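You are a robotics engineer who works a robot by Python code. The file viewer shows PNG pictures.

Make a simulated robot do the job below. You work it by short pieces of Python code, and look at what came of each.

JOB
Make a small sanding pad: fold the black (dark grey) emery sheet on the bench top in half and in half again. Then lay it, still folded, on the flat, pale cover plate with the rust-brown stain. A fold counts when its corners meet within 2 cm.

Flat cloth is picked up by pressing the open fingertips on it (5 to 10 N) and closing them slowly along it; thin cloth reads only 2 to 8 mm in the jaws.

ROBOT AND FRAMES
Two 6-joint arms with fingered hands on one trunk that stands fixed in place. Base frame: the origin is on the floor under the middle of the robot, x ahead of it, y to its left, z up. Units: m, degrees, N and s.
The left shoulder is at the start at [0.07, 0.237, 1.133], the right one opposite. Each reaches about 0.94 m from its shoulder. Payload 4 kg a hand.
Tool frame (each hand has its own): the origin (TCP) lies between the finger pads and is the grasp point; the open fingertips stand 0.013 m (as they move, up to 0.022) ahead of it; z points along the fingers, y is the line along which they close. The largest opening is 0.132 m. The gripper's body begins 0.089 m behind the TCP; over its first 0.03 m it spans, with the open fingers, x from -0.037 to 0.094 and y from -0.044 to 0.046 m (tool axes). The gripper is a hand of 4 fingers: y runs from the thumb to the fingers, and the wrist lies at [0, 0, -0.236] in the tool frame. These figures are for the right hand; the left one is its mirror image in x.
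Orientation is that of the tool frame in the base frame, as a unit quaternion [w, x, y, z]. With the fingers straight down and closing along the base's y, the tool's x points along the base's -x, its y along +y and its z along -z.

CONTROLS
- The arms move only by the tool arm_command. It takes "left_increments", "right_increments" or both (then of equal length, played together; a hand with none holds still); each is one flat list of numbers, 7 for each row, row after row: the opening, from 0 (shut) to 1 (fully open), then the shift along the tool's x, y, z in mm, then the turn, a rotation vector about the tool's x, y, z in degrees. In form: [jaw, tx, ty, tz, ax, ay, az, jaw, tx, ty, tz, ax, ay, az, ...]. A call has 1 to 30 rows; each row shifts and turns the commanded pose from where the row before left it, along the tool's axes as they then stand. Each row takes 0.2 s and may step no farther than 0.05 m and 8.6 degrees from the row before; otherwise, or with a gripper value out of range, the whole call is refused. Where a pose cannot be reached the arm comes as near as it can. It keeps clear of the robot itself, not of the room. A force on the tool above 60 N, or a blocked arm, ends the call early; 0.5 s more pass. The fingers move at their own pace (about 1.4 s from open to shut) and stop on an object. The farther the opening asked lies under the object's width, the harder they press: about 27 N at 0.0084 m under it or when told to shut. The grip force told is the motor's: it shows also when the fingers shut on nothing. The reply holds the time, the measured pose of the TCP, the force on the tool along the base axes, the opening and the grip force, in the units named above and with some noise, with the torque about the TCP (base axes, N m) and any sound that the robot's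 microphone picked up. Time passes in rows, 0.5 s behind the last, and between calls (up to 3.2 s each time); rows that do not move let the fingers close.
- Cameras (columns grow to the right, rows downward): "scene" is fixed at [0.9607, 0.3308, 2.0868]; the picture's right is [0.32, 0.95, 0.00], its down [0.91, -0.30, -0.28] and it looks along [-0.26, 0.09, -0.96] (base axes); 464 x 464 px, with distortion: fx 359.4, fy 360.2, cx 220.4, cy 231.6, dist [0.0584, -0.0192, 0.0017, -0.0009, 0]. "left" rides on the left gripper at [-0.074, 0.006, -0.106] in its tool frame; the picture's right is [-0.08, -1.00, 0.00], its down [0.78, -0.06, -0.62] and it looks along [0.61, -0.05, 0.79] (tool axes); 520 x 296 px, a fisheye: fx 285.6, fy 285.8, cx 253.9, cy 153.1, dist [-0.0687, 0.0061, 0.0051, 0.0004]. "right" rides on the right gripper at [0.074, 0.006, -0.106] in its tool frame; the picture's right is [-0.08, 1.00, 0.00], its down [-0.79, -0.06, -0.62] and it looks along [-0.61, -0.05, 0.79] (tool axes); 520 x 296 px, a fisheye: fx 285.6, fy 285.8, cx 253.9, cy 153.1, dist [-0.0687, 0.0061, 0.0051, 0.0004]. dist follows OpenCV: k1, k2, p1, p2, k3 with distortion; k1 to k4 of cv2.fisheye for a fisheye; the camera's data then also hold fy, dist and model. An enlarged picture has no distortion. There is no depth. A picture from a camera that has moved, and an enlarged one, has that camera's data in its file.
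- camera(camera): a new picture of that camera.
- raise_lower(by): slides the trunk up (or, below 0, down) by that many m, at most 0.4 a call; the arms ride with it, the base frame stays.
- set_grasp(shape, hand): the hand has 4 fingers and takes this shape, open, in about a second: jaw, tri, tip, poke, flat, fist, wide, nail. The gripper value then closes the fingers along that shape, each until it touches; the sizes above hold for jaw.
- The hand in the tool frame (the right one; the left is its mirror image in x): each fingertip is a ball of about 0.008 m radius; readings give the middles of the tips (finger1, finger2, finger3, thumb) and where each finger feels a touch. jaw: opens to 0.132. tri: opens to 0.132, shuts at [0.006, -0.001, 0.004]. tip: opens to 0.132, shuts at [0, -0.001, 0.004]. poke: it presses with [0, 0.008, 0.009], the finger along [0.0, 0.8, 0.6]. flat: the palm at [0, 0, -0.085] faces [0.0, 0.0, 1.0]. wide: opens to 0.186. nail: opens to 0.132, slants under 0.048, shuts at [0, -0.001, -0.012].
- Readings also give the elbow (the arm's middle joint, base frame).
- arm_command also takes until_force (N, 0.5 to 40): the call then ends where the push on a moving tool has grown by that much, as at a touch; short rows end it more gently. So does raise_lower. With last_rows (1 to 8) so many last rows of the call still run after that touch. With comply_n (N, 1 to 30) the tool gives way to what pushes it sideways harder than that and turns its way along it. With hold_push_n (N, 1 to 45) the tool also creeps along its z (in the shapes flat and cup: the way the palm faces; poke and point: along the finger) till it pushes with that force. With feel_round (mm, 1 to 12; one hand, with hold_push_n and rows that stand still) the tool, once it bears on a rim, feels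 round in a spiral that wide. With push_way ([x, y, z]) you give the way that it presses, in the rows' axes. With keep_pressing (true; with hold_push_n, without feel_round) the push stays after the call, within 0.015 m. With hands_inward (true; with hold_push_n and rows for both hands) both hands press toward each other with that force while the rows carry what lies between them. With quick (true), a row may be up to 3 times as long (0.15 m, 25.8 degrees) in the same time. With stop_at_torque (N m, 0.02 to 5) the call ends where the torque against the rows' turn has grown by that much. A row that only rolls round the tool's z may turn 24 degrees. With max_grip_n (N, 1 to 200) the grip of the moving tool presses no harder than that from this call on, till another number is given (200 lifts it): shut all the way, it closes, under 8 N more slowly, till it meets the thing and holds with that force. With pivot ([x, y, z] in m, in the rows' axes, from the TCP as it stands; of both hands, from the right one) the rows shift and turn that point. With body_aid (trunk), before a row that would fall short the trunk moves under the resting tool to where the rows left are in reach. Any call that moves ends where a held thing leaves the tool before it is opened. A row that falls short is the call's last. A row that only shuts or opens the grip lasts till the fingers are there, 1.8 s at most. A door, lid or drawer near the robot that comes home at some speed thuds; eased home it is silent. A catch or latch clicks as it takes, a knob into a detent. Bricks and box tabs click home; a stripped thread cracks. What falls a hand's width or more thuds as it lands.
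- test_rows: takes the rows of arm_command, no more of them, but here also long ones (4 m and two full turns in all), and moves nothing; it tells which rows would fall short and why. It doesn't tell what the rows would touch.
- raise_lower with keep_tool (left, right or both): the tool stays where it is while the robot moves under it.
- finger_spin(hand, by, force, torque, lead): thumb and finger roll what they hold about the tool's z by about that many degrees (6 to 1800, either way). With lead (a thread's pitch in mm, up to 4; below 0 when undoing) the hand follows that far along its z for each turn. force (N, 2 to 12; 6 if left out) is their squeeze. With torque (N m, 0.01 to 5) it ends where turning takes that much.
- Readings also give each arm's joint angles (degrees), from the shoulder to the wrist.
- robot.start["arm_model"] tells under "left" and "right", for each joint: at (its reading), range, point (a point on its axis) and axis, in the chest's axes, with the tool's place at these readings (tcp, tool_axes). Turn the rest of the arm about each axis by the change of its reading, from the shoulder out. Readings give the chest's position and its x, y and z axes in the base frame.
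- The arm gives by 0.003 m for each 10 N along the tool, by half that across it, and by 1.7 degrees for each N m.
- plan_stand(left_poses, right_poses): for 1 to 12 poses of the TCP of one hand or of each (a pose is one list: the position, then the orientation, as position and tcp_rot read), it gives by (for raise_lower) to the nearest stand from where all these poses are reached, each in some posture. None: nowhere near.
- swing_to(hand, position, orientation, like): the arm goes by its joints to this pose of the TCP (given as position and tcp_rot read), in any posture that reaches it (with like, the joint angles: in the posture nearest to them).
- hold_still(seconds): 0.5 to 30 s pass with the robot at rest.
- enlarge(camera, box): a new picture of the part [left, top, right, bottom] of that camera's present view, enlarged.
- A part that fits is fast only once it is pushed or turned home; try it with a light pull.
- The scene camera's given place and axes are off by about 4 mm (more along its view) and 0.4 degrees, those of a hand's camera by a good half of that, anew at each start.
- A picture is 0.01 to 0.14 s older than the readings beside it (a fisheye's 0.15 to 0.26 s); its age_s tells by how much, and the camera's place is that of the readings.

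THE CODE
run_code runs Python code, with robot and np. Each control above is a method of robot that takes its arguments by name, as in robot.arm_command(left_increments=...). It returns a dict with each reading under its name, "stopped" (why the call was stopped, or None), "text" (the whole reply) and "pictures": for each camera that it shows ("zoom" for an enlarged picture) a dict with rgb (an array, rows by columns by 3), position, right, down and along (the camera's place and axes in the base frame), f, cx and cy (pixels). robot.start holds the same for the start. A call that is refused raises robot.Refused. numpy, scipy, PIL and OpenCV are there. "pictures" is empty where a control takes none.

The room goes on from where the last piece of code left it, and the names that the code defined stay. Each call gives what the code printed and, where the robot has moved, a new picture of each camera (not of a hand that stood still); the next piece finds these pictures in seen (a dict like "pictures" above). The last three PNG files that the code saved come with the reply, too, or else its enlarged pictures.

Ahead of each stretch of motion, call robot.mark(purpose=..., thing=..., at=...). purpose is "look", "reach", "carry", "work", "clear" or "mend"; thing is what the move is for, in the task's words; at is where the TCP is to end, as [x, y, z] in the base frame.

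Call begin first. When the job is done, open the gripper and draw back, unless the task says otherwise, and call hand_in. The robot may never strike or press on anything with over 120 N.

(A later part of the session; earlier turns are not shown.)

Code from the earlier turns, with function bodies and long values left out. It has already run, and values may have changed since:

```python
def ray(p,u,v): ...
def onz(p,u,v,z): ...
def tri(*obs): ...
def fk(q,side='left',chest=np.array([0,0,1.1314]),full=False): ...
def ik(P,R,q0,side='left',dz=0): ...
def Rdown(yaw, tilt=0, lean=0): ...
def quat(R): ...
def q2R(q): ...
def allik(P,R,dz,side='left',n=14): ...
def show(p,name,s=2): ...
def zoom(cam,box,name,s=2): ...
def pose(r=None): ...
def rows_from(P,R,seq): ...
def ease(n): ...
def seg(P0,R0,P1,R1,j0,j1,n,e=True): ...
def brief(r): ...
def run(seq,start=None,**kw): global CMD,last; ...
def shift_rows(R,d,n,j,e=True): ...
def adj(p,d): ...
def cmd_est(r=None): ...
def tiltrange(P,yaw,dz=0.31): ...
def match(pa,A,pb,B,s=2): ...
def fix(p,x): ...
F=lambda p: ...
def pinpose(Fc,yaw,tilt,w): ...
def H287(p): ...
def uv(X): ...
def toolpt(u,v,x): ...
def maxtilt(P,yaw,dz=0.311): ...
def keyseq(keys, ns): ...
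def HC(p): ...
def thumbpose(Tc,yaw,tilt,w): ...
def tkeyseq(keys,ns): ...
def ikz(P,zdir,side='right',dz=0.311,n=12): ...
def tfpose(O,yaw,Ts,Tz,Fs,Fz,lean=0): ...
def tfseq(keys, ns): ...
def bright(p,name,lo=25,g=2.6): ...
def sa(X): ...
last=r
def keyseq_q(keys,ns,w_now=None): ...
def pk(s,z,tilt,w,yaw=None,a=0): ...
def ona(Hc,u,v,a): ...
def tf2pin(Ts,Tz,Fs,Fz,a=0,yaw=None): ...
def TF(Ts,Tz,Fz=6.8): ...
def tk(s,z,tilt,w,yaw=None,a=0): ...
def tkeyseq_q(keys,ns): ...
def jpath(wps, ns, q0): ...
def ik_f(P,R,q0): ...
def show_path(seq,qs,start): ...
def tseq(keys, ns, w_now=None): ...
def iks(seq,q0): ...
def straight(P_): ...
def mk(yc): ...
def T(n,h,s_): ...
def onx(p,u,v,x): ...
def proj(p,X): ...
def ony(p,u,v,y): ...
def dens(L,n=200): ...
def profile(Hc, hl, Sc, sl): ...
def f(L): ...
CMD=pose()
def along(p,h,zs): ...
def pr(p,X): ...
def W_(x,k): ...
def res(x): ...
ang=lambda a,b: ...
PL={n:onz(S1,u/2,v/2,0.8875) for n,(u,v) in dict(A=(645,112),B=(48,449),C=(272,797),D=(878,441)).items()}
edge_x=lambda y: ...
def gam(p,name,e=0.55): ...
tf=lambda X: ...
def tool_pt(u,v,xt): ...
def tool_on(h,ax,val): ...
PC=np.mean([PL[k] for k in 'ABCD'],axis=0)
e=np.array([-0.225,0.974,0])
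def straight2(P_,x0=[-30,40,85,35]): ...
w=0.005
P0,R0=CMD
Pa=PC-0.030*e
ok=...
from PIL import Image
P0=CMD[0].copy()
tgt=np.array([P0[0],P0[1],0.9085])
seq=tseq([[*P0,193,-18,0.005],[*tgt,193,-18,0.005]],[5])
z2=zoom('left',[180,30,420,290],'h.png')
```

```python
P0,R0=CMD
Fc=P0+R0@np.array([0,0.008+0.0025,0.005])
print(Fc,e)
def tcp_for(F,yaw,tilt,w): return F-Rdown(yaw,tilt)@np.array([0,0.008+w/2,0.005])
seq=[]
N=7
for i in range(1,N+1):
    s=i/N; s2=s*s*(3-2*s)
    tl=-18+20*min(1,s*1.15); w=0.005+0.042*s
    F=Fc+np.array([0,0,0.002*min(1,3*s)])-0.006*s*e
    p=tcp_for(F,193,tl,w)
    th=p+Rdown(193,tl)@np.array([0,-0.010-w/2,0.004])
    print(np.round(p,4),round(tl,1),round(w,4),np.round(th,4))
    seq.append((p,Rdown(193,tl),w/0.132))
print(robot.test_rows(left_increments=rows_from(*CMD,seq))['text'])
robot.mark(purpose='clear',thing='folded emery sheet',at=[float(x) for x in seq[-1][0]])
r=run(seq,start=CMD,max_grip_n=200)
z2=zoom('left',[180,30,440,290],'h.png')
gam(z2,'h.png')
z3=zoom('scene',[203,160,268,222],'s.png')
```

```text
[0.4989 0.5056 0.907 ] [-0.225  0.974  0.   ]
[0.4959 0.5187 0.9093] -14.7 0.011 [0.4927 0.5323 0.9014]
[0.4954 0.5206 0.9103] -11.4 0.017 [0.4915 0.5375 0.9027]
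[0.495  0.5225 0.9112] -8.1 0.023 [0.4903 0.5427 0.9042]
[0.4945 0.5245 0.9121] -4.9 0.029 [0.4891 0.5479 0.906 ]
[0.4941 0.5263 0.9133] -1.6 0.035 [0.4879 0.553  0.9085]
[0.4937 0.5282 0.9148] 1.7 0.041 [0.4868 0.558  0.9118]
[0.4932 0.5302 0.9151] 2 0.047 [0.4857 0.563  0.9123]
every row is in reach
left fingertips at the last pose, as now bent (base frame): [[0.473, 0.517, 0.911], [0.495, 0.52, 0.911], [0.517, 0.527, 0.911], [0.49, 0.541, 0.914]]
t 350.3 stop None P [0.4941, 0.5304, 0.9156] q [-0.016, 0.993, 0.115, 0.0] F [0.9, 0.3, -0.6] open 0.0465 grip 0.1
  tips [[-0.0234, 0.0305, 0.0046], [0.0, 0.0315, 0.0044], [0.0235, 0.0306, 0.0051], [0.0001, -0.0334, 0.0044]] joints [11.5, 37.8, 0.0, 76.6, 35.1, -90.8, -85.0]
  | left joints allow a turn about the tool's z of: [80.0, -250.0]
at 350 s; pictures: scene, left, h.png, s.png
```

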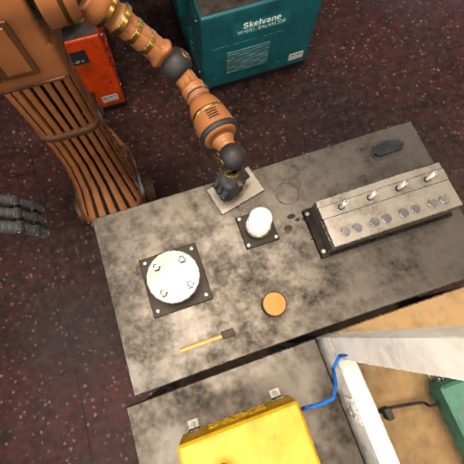

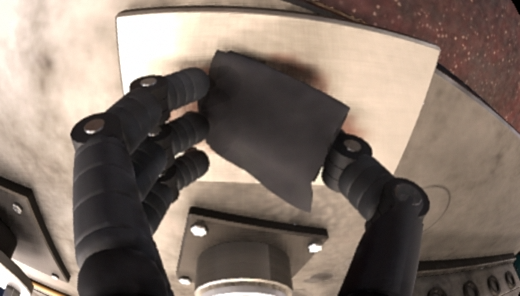

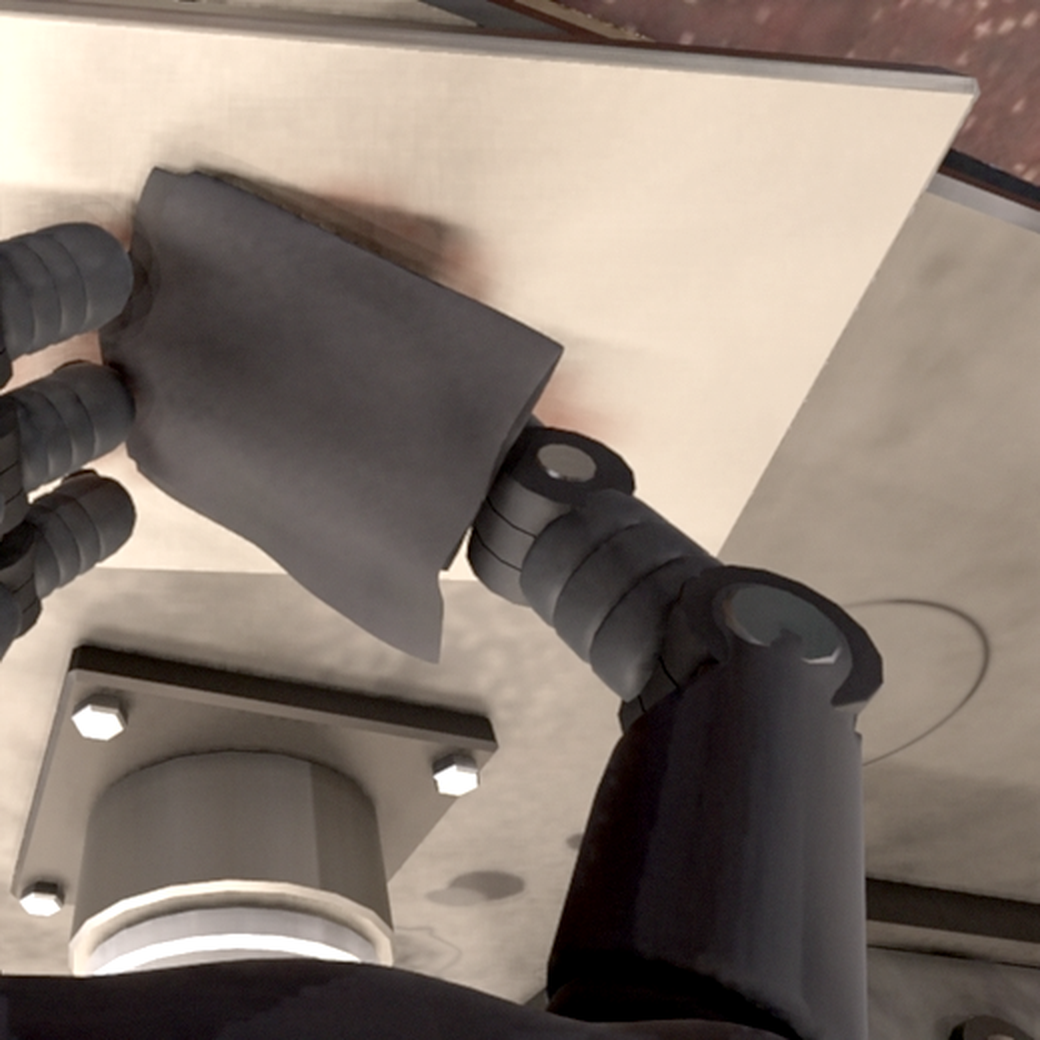

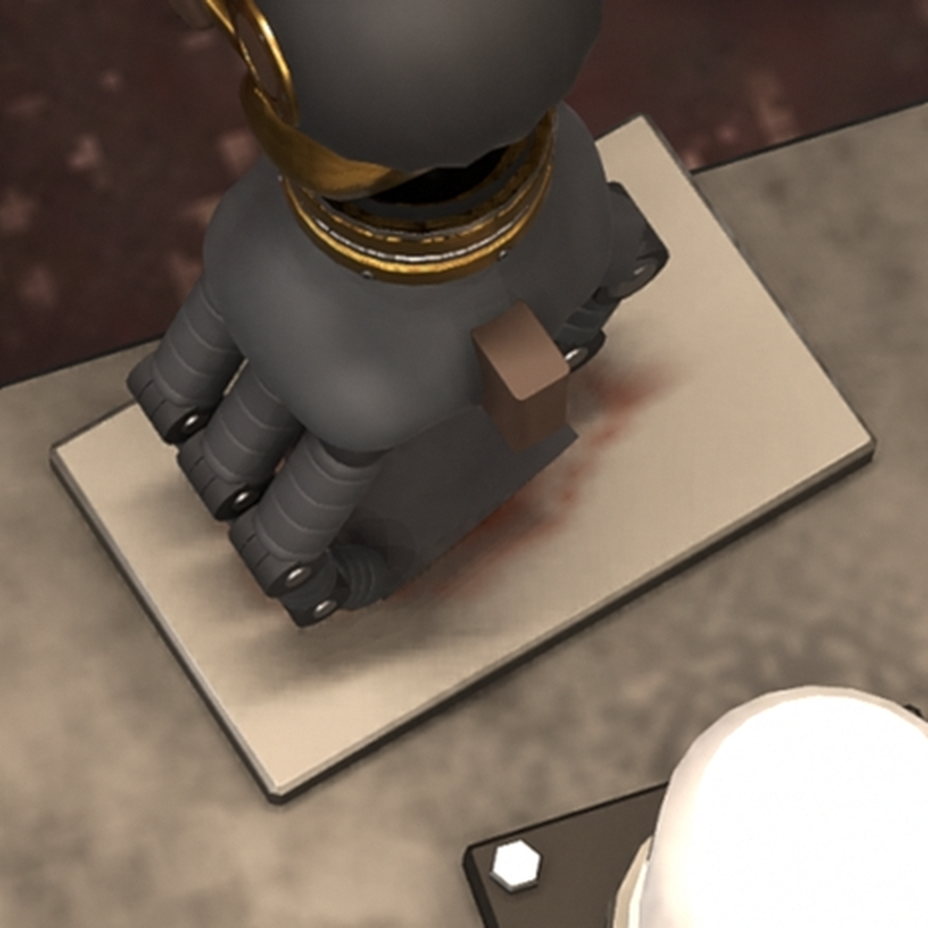

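```python
P0,R0=CMD
Fc=P0+R0@np.array([0,0.008+0.0235,0.005])
seq=[]
N=4
for i in range(1,N+1):
    s=i/N
    tl=2-2*s; w=0.047+0.053*s
    F=Fc+np.array([0,0,0.003*s])-0.012*s*e
    p=tcp_for(F,193,tl,w)
    th=p+Rdown(193,tl)@np.array([0,-0.010-w/2,0.004])
    print(np.round(p,4),round(tl,1),round(w,4),np.round(th,4))
    seq.append((p,Rdown(193,tl),w/0.132))
print(robot.test_rows(left_increments=rows_from(*CMD,seq))['text'])
robot.mark(purpose='clear',thing='folded emery sheet',at=[float(x) for x in seq[-1][0]])
r=run(seq,start=CMD)
z2=zoom('left',[160,20,440,296],'h.png')
gam(z2,'h.png')
z3=zoom('scene',[203,160,268,222],'s.png')
```

```text
[0.4924 0.5338 0.9157] 1.5 0.0602 [0.4833 0.573  0.9128]
[0.4916 0.5374 0.9163] 1.0 0.0735 [0.481  0.583  0.9131]
[0.4907 0.541  0.9167] 0.5 0.0867 [0.4787 0.593  0.9132]
[0.4899 0.5445 0.917 ] 0.0 0.1 [0.4764 0.603  0.913 ]
every row is in reach
left fingertips at the last pose, as now bent (base frame): [[0.474, 0.509, 0.913], [0.497, 0.515, 0.913], [0.519, 0.52, 0.913], [0.482, 0.577, 0.914]]
t 351.7 stop None P [0.4904, 0.5452, 0.9194] q [-0.001, 0.993, 0.116, 0.002] F [0.2, 0.4, 0.6] open 0.0931 grip 0.0
  tips [[-0.0228, 0.0571, 0.0055], [0.0001, 0.0568, 0.0054], [0.0229, 0.0576, 0.0064], [-0.0001, -0.0587, 0.0035]] joints [11.6, 40.0, 0.0, 74.6, 39.0, -89.5, -86.7]
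  | left joints allow a turn about the tool's z of: [80.0, -250.0]
at 352 s; pictures: scene, left, h.png, s.png
```

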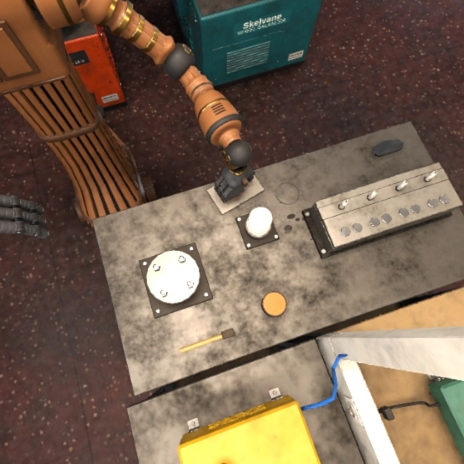

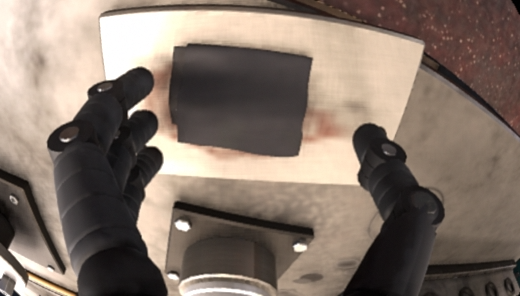

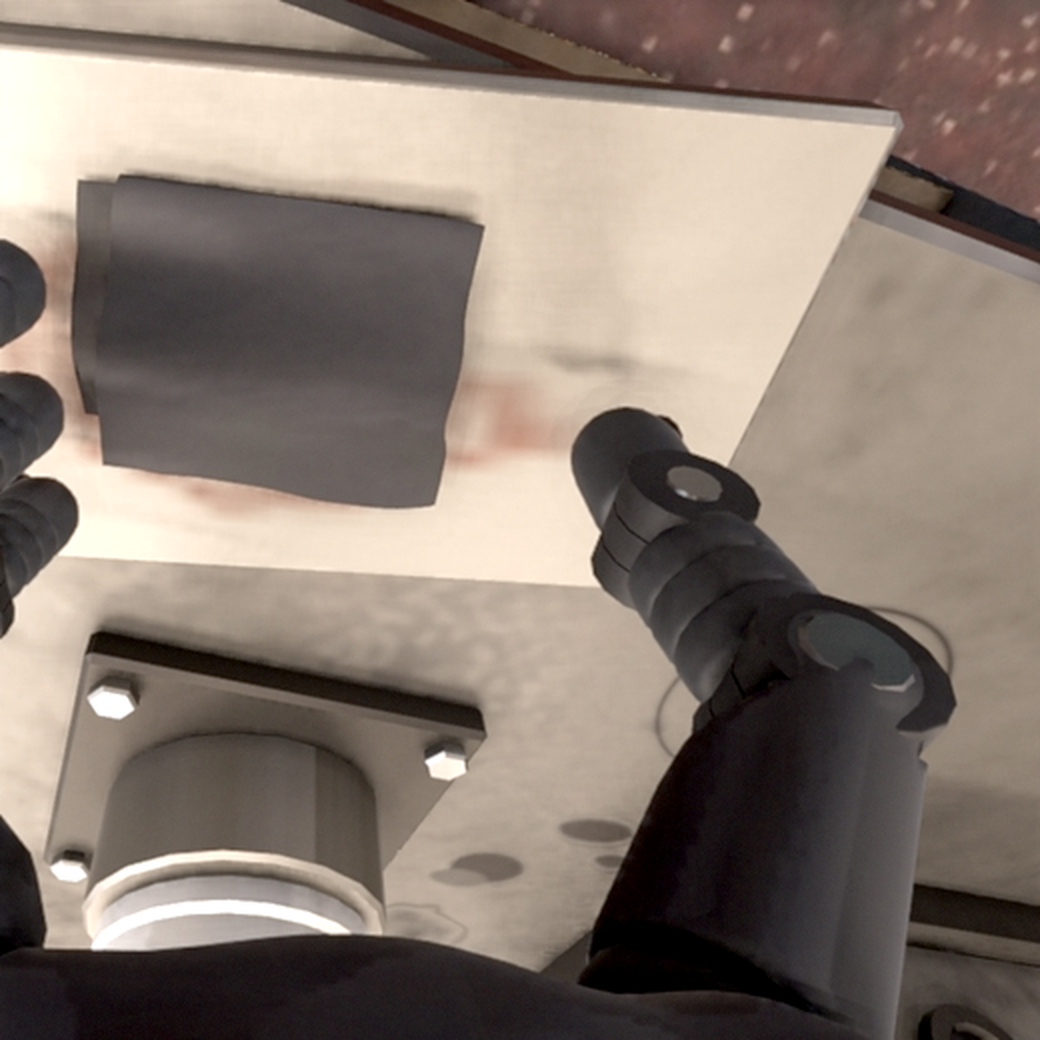

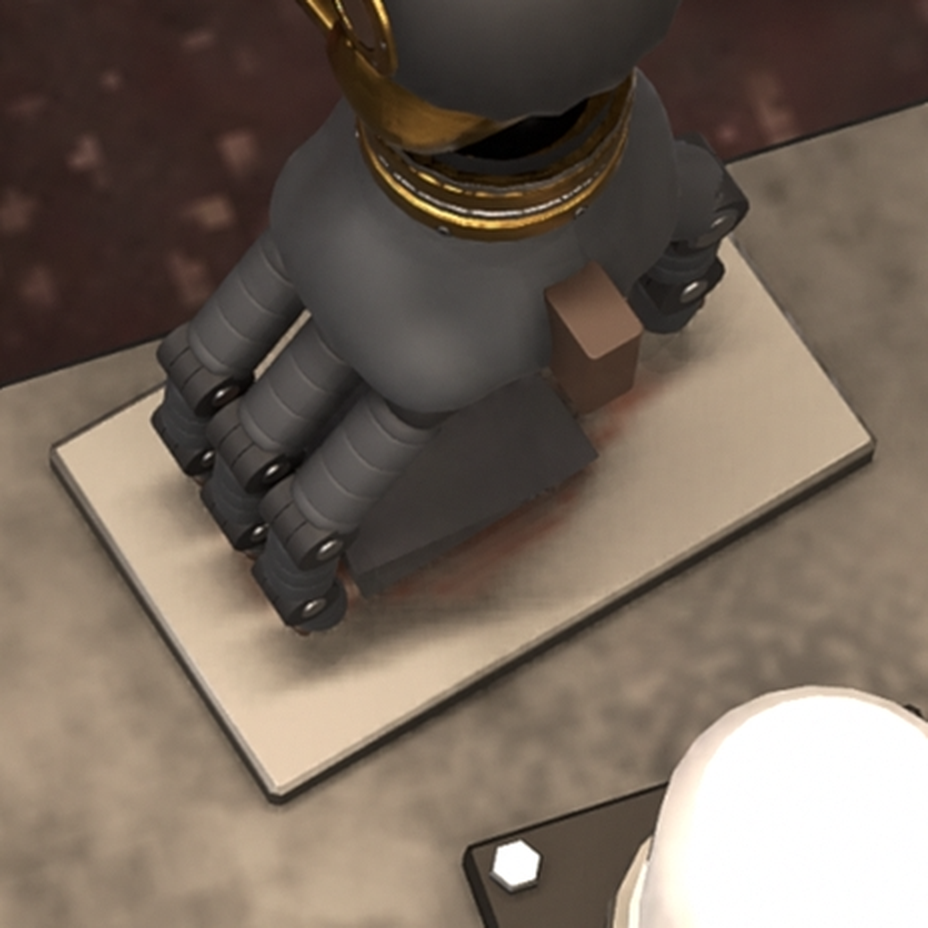

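```python
zA=zoom('left',[160,30,330,170],'hA.png'); HA=HC(zA); gam(zA,'hA.png')
P0,R0=CMD
keys=[[*P0,193,0,0.10],[P0[0]-0.002,P0[1],0.957,193,0,0.12],[0.43,0.53,1.0,193,0,0.132],[0.385,0.52,1.01,193,0,0.132]]
seq=tseq(keys,[2,3,2])
t=robot.test_rows(left_increments=rows_from(*CMD,seq))['text'];print(t)
if 'every row' in t:
    robot.mark(purpose='clear',thing='folded emery sheet',at=[0.385,0.52,1.01])
    r=run(seq,start=CMD)
    z3=zoom('scene',[203,160,268,222],'s.png');gam(z3,'s.png')
```

```text
every row is in reach
left fingertips at the last pose, as now bent (base frame): [[0.375, 0.458, 1.006], [0.398, 0.464, 1.006], [0.42, 0.469, 1.005], [0.371, 0.578, 1.007]]
t 354.1 stop None P [0.3839, 0.5218, 1.0111] q [-0.001, 0.993, 0.116, 0.002] F [0.1, 0.1, -0.1] open 0.1319 grip 0.1
  tips [[-0.023, 0.0739, 0.0056], [0.0002, 0.0733, 0.0054], [0.0231, 0.0739, 0.0061], [0.0002, -0.0758, 0.0045]] joints [-24.6, 80.4, 0.0, 107.1, 73.3, -69.2, -58.7]
  | left joints allow a turn about the tool's z of: [110.0, -230.0]
at 354 s; pictures: scene, left, hA.png, s.png
```

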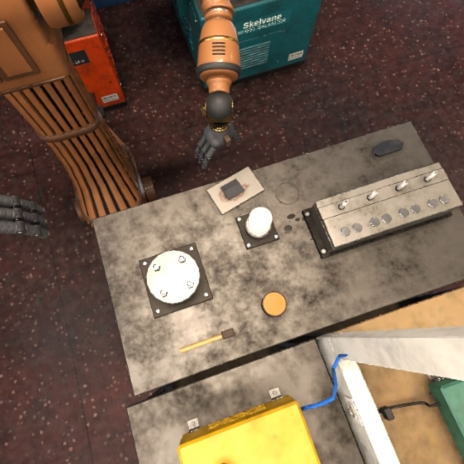

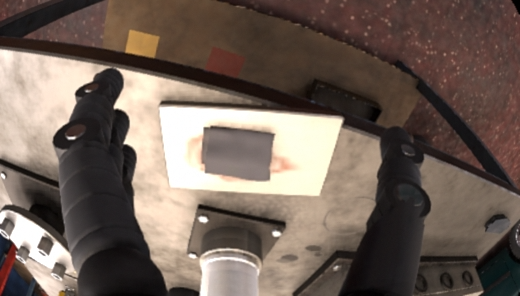

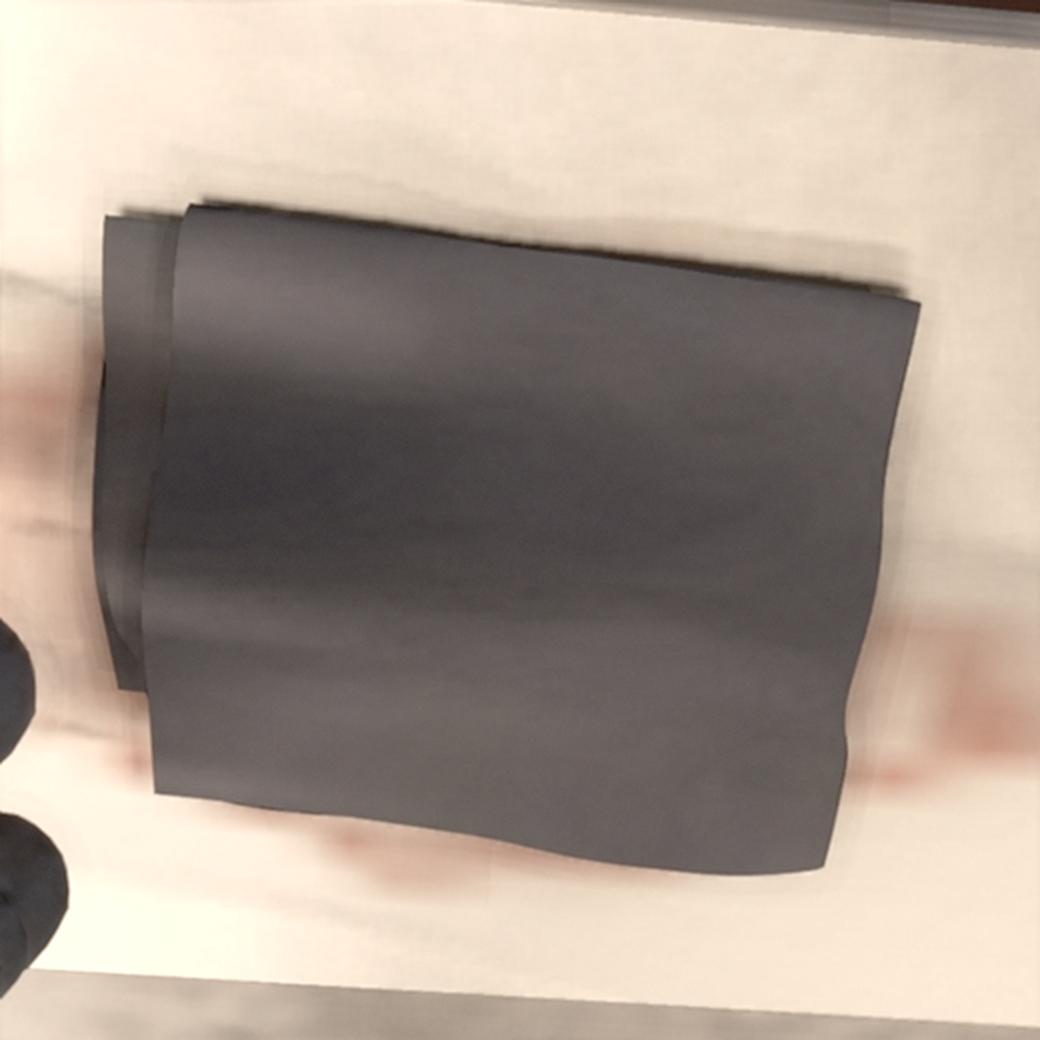

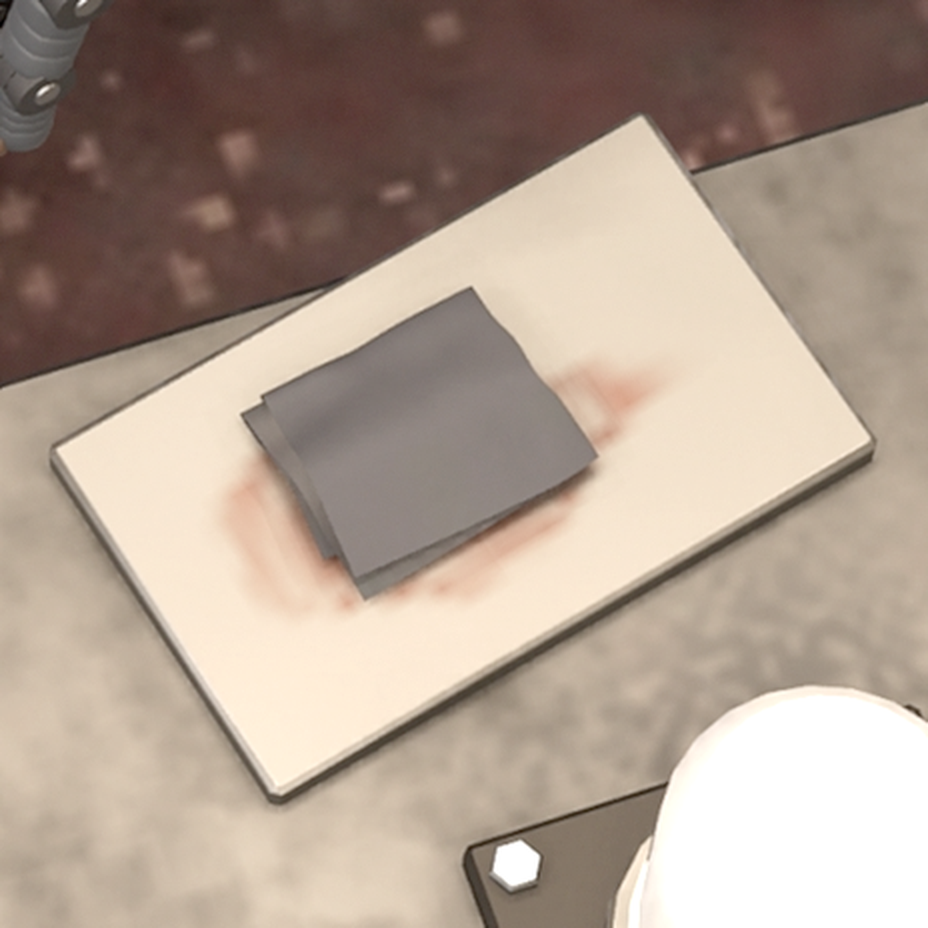

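```python
H=HA;S=adj(z3,[-.010,.004,0])
a=T('top near -e',(189,205),(262,397))
b=T('low near -e',(105,215),(240,413))
c=T('top near +e',(921,303),(472,287))
d=T('top far +e',(825,867),(598,455))
f_=T('top far -e',(155,794),(358,577))
g=T('low far -e',(118,689),(324,558))
print('a-b',np.linalg.norm(a-b),'f-g',np.linalg.norm(f_-g))
for zz in [0.890,0.893,0.897,0.90]:
    h=onz(S,366/2,600/2,zz);print(zz,h,np.linalg.norm(h-f_),np.linalg.norm(h-g),proj(H,h))
for n,px in zip('ABCD',[(641,116),(52,453),(275,795),(874,442)]): print(n,onz(S,px[0]/2,px[1]/2,0.889))
print(PL)
z4=zoom('scene',[217,176,249,206],'s2.png');gam(z4,'s2.png',0.5)
z5=zoom('left',[190,110,290,195],'h2.png');gam(z5,'h2.png',0.6)
```

```text
top near -e [0.4639 0.5008 0.8955] z mm 15.5 [0.0005, 0.0005]
low near -e [0.4665 0.4943 0.8959] z mm 15.9 [0.0003, 0.0003]
top near +e [0.453  0.5602 0.8962] z mm 16.2 [0.0007, 0.0007]
top far +e [0.5077 0.5742 0.9007] z mm 20.7 [0.0006, 0.0006]
top far -e [0.5192 0.5071 0.9008] z mm 20.8 [0.0007, 0.0007]
low far -e [0.5104 0.5014 0.8972] z mm 17.2 [0.0006, 0.0006]
a-b 0.00701213234330331 f-g 0.011085576214162316
0.89 [0.5218 0.5092 0.89  ] 0.011316624309381833 0.015609487701827343 (200, 761)
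0.893 [0.5229 0.5088 0.893 ] 0.00879651414706581 0.015116389955769458 (189, 784)
0.897 [0.5243 0.5082 0.897 ] 0.0064796686782398645 0.01550788966313145 (173, 816)
0.9 [0.5254 0.5078 0.9   ] 0.006291629229403032 0.01654175315938209 (161, 841)
A [0.4185 0.619  0.889 ]
B [0.4591 0.4473 0.889 ]
C [0.5629 0.4716 0.889 ]
D [0.5218 0.6442 0.889 ]
{'A': array([0.4171, 0.6207, 0.8875]), 'B': array([0.4572, 0.4469, 0.8875]), 'C': array([0.5627, 0.4709, 0.8875]), 'D': array([0.5213, 0.6456, 0.8875])}
at 354 s; pictures: s2.png, h2.png
```

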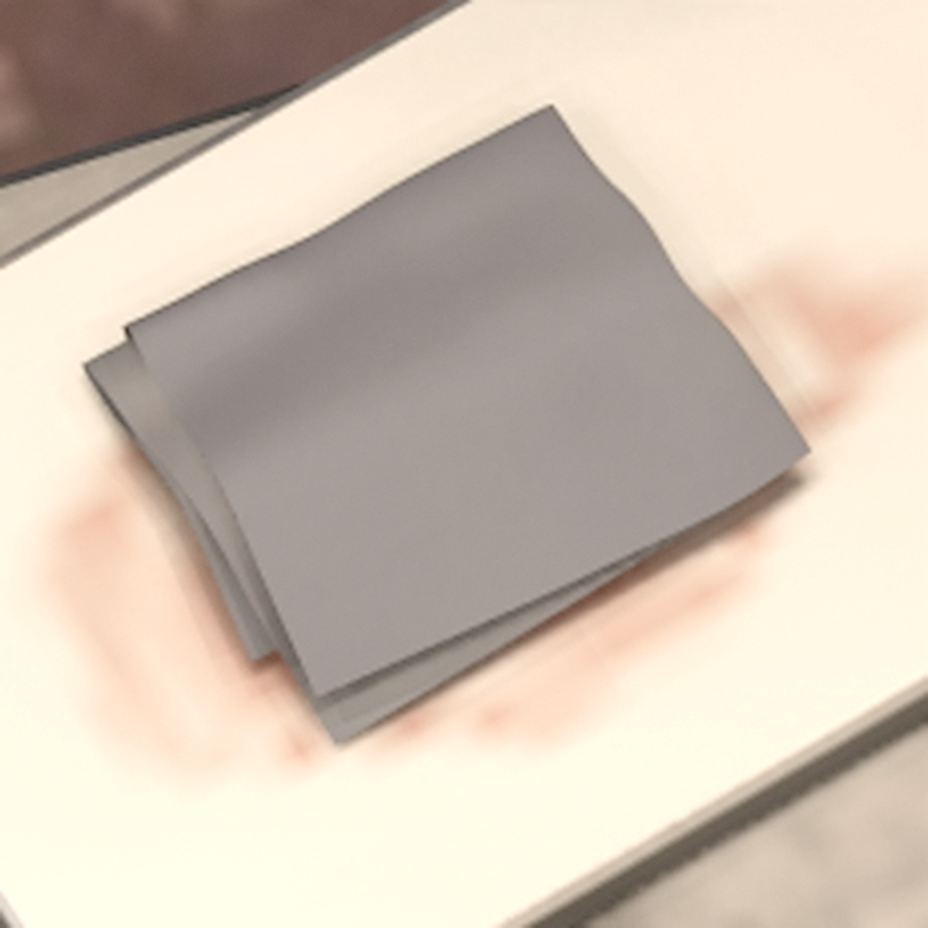

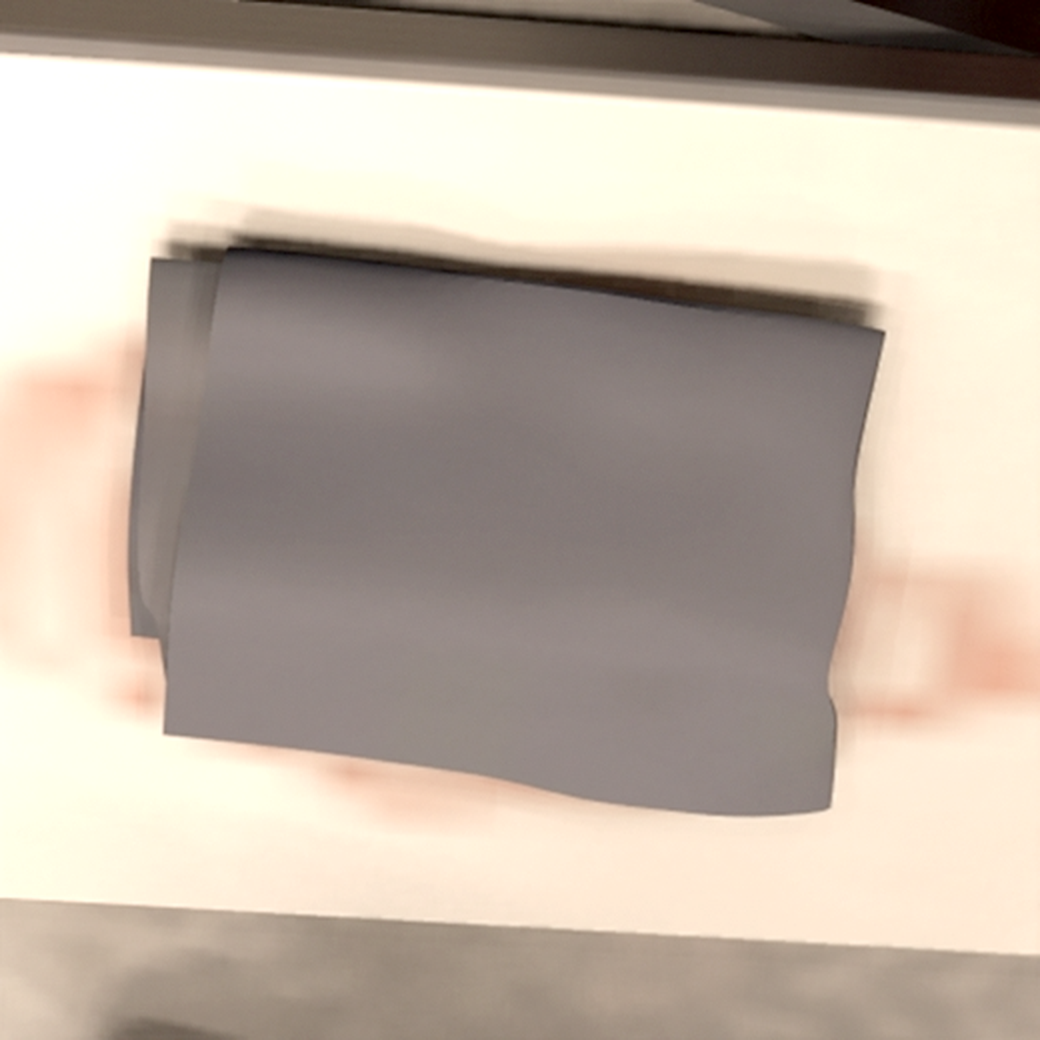

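```python
r=robot.hold_still(seconds=4)
z6=zoom('scene',[217,176,249,206],'s2.png');gam(z6,'s2.png',0.5)
print(np.abs(z6['rgb'].astype(float)-z4['rgb'].astype(float)).mean())
now=robot.camera(camera='scene')['pictures']['scene']['rgb']
st=robot.start['pictures']['scene']['rgb']
im=Image.fromarray(np.hstack([st[110:400,80:464],now[110:400,80:464]]));im.resize((im.width*2,im.height*2),Image.LANCZOS).save('cmp.png')
```

```text
1.0680830112960762
at 358 s; pictures: scene, left, s2.png, cmp.png
```

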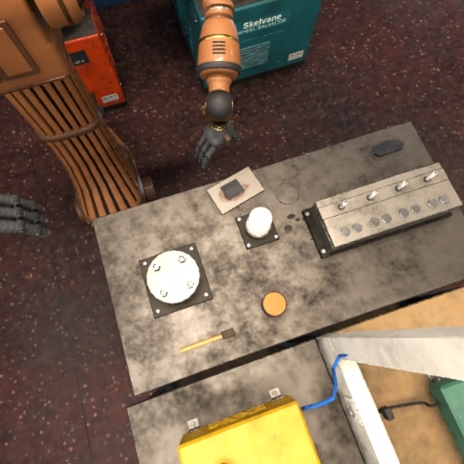

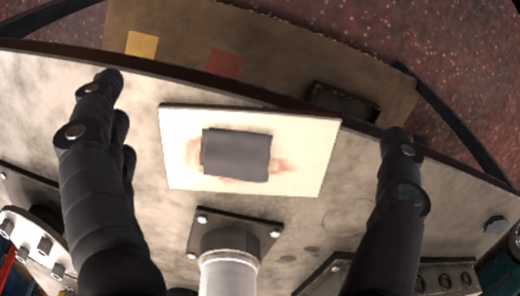

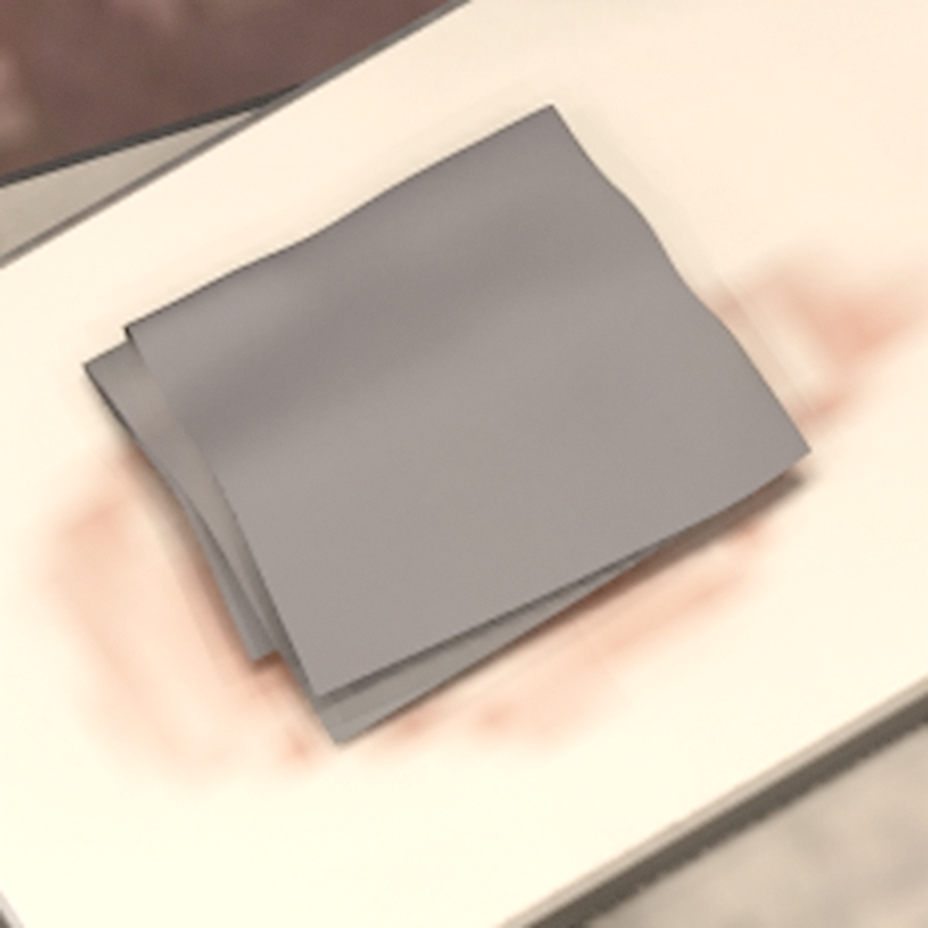

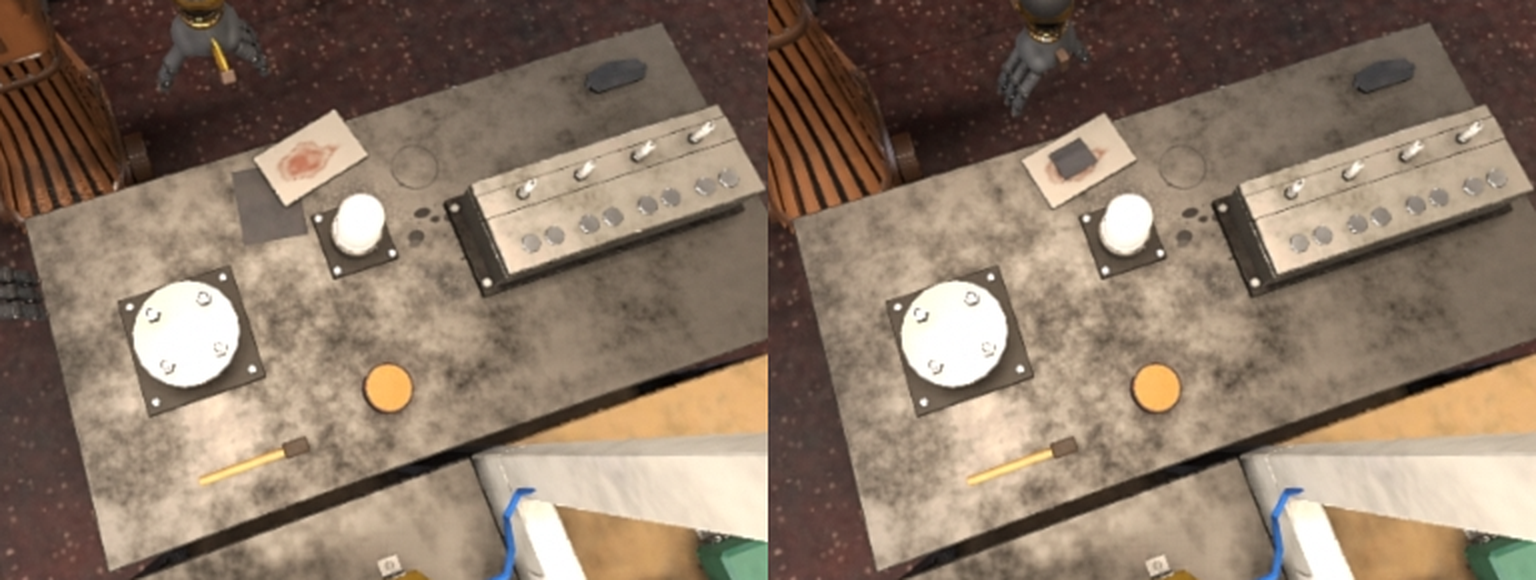

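Request:
hand_in()

```text
Handed in.
```

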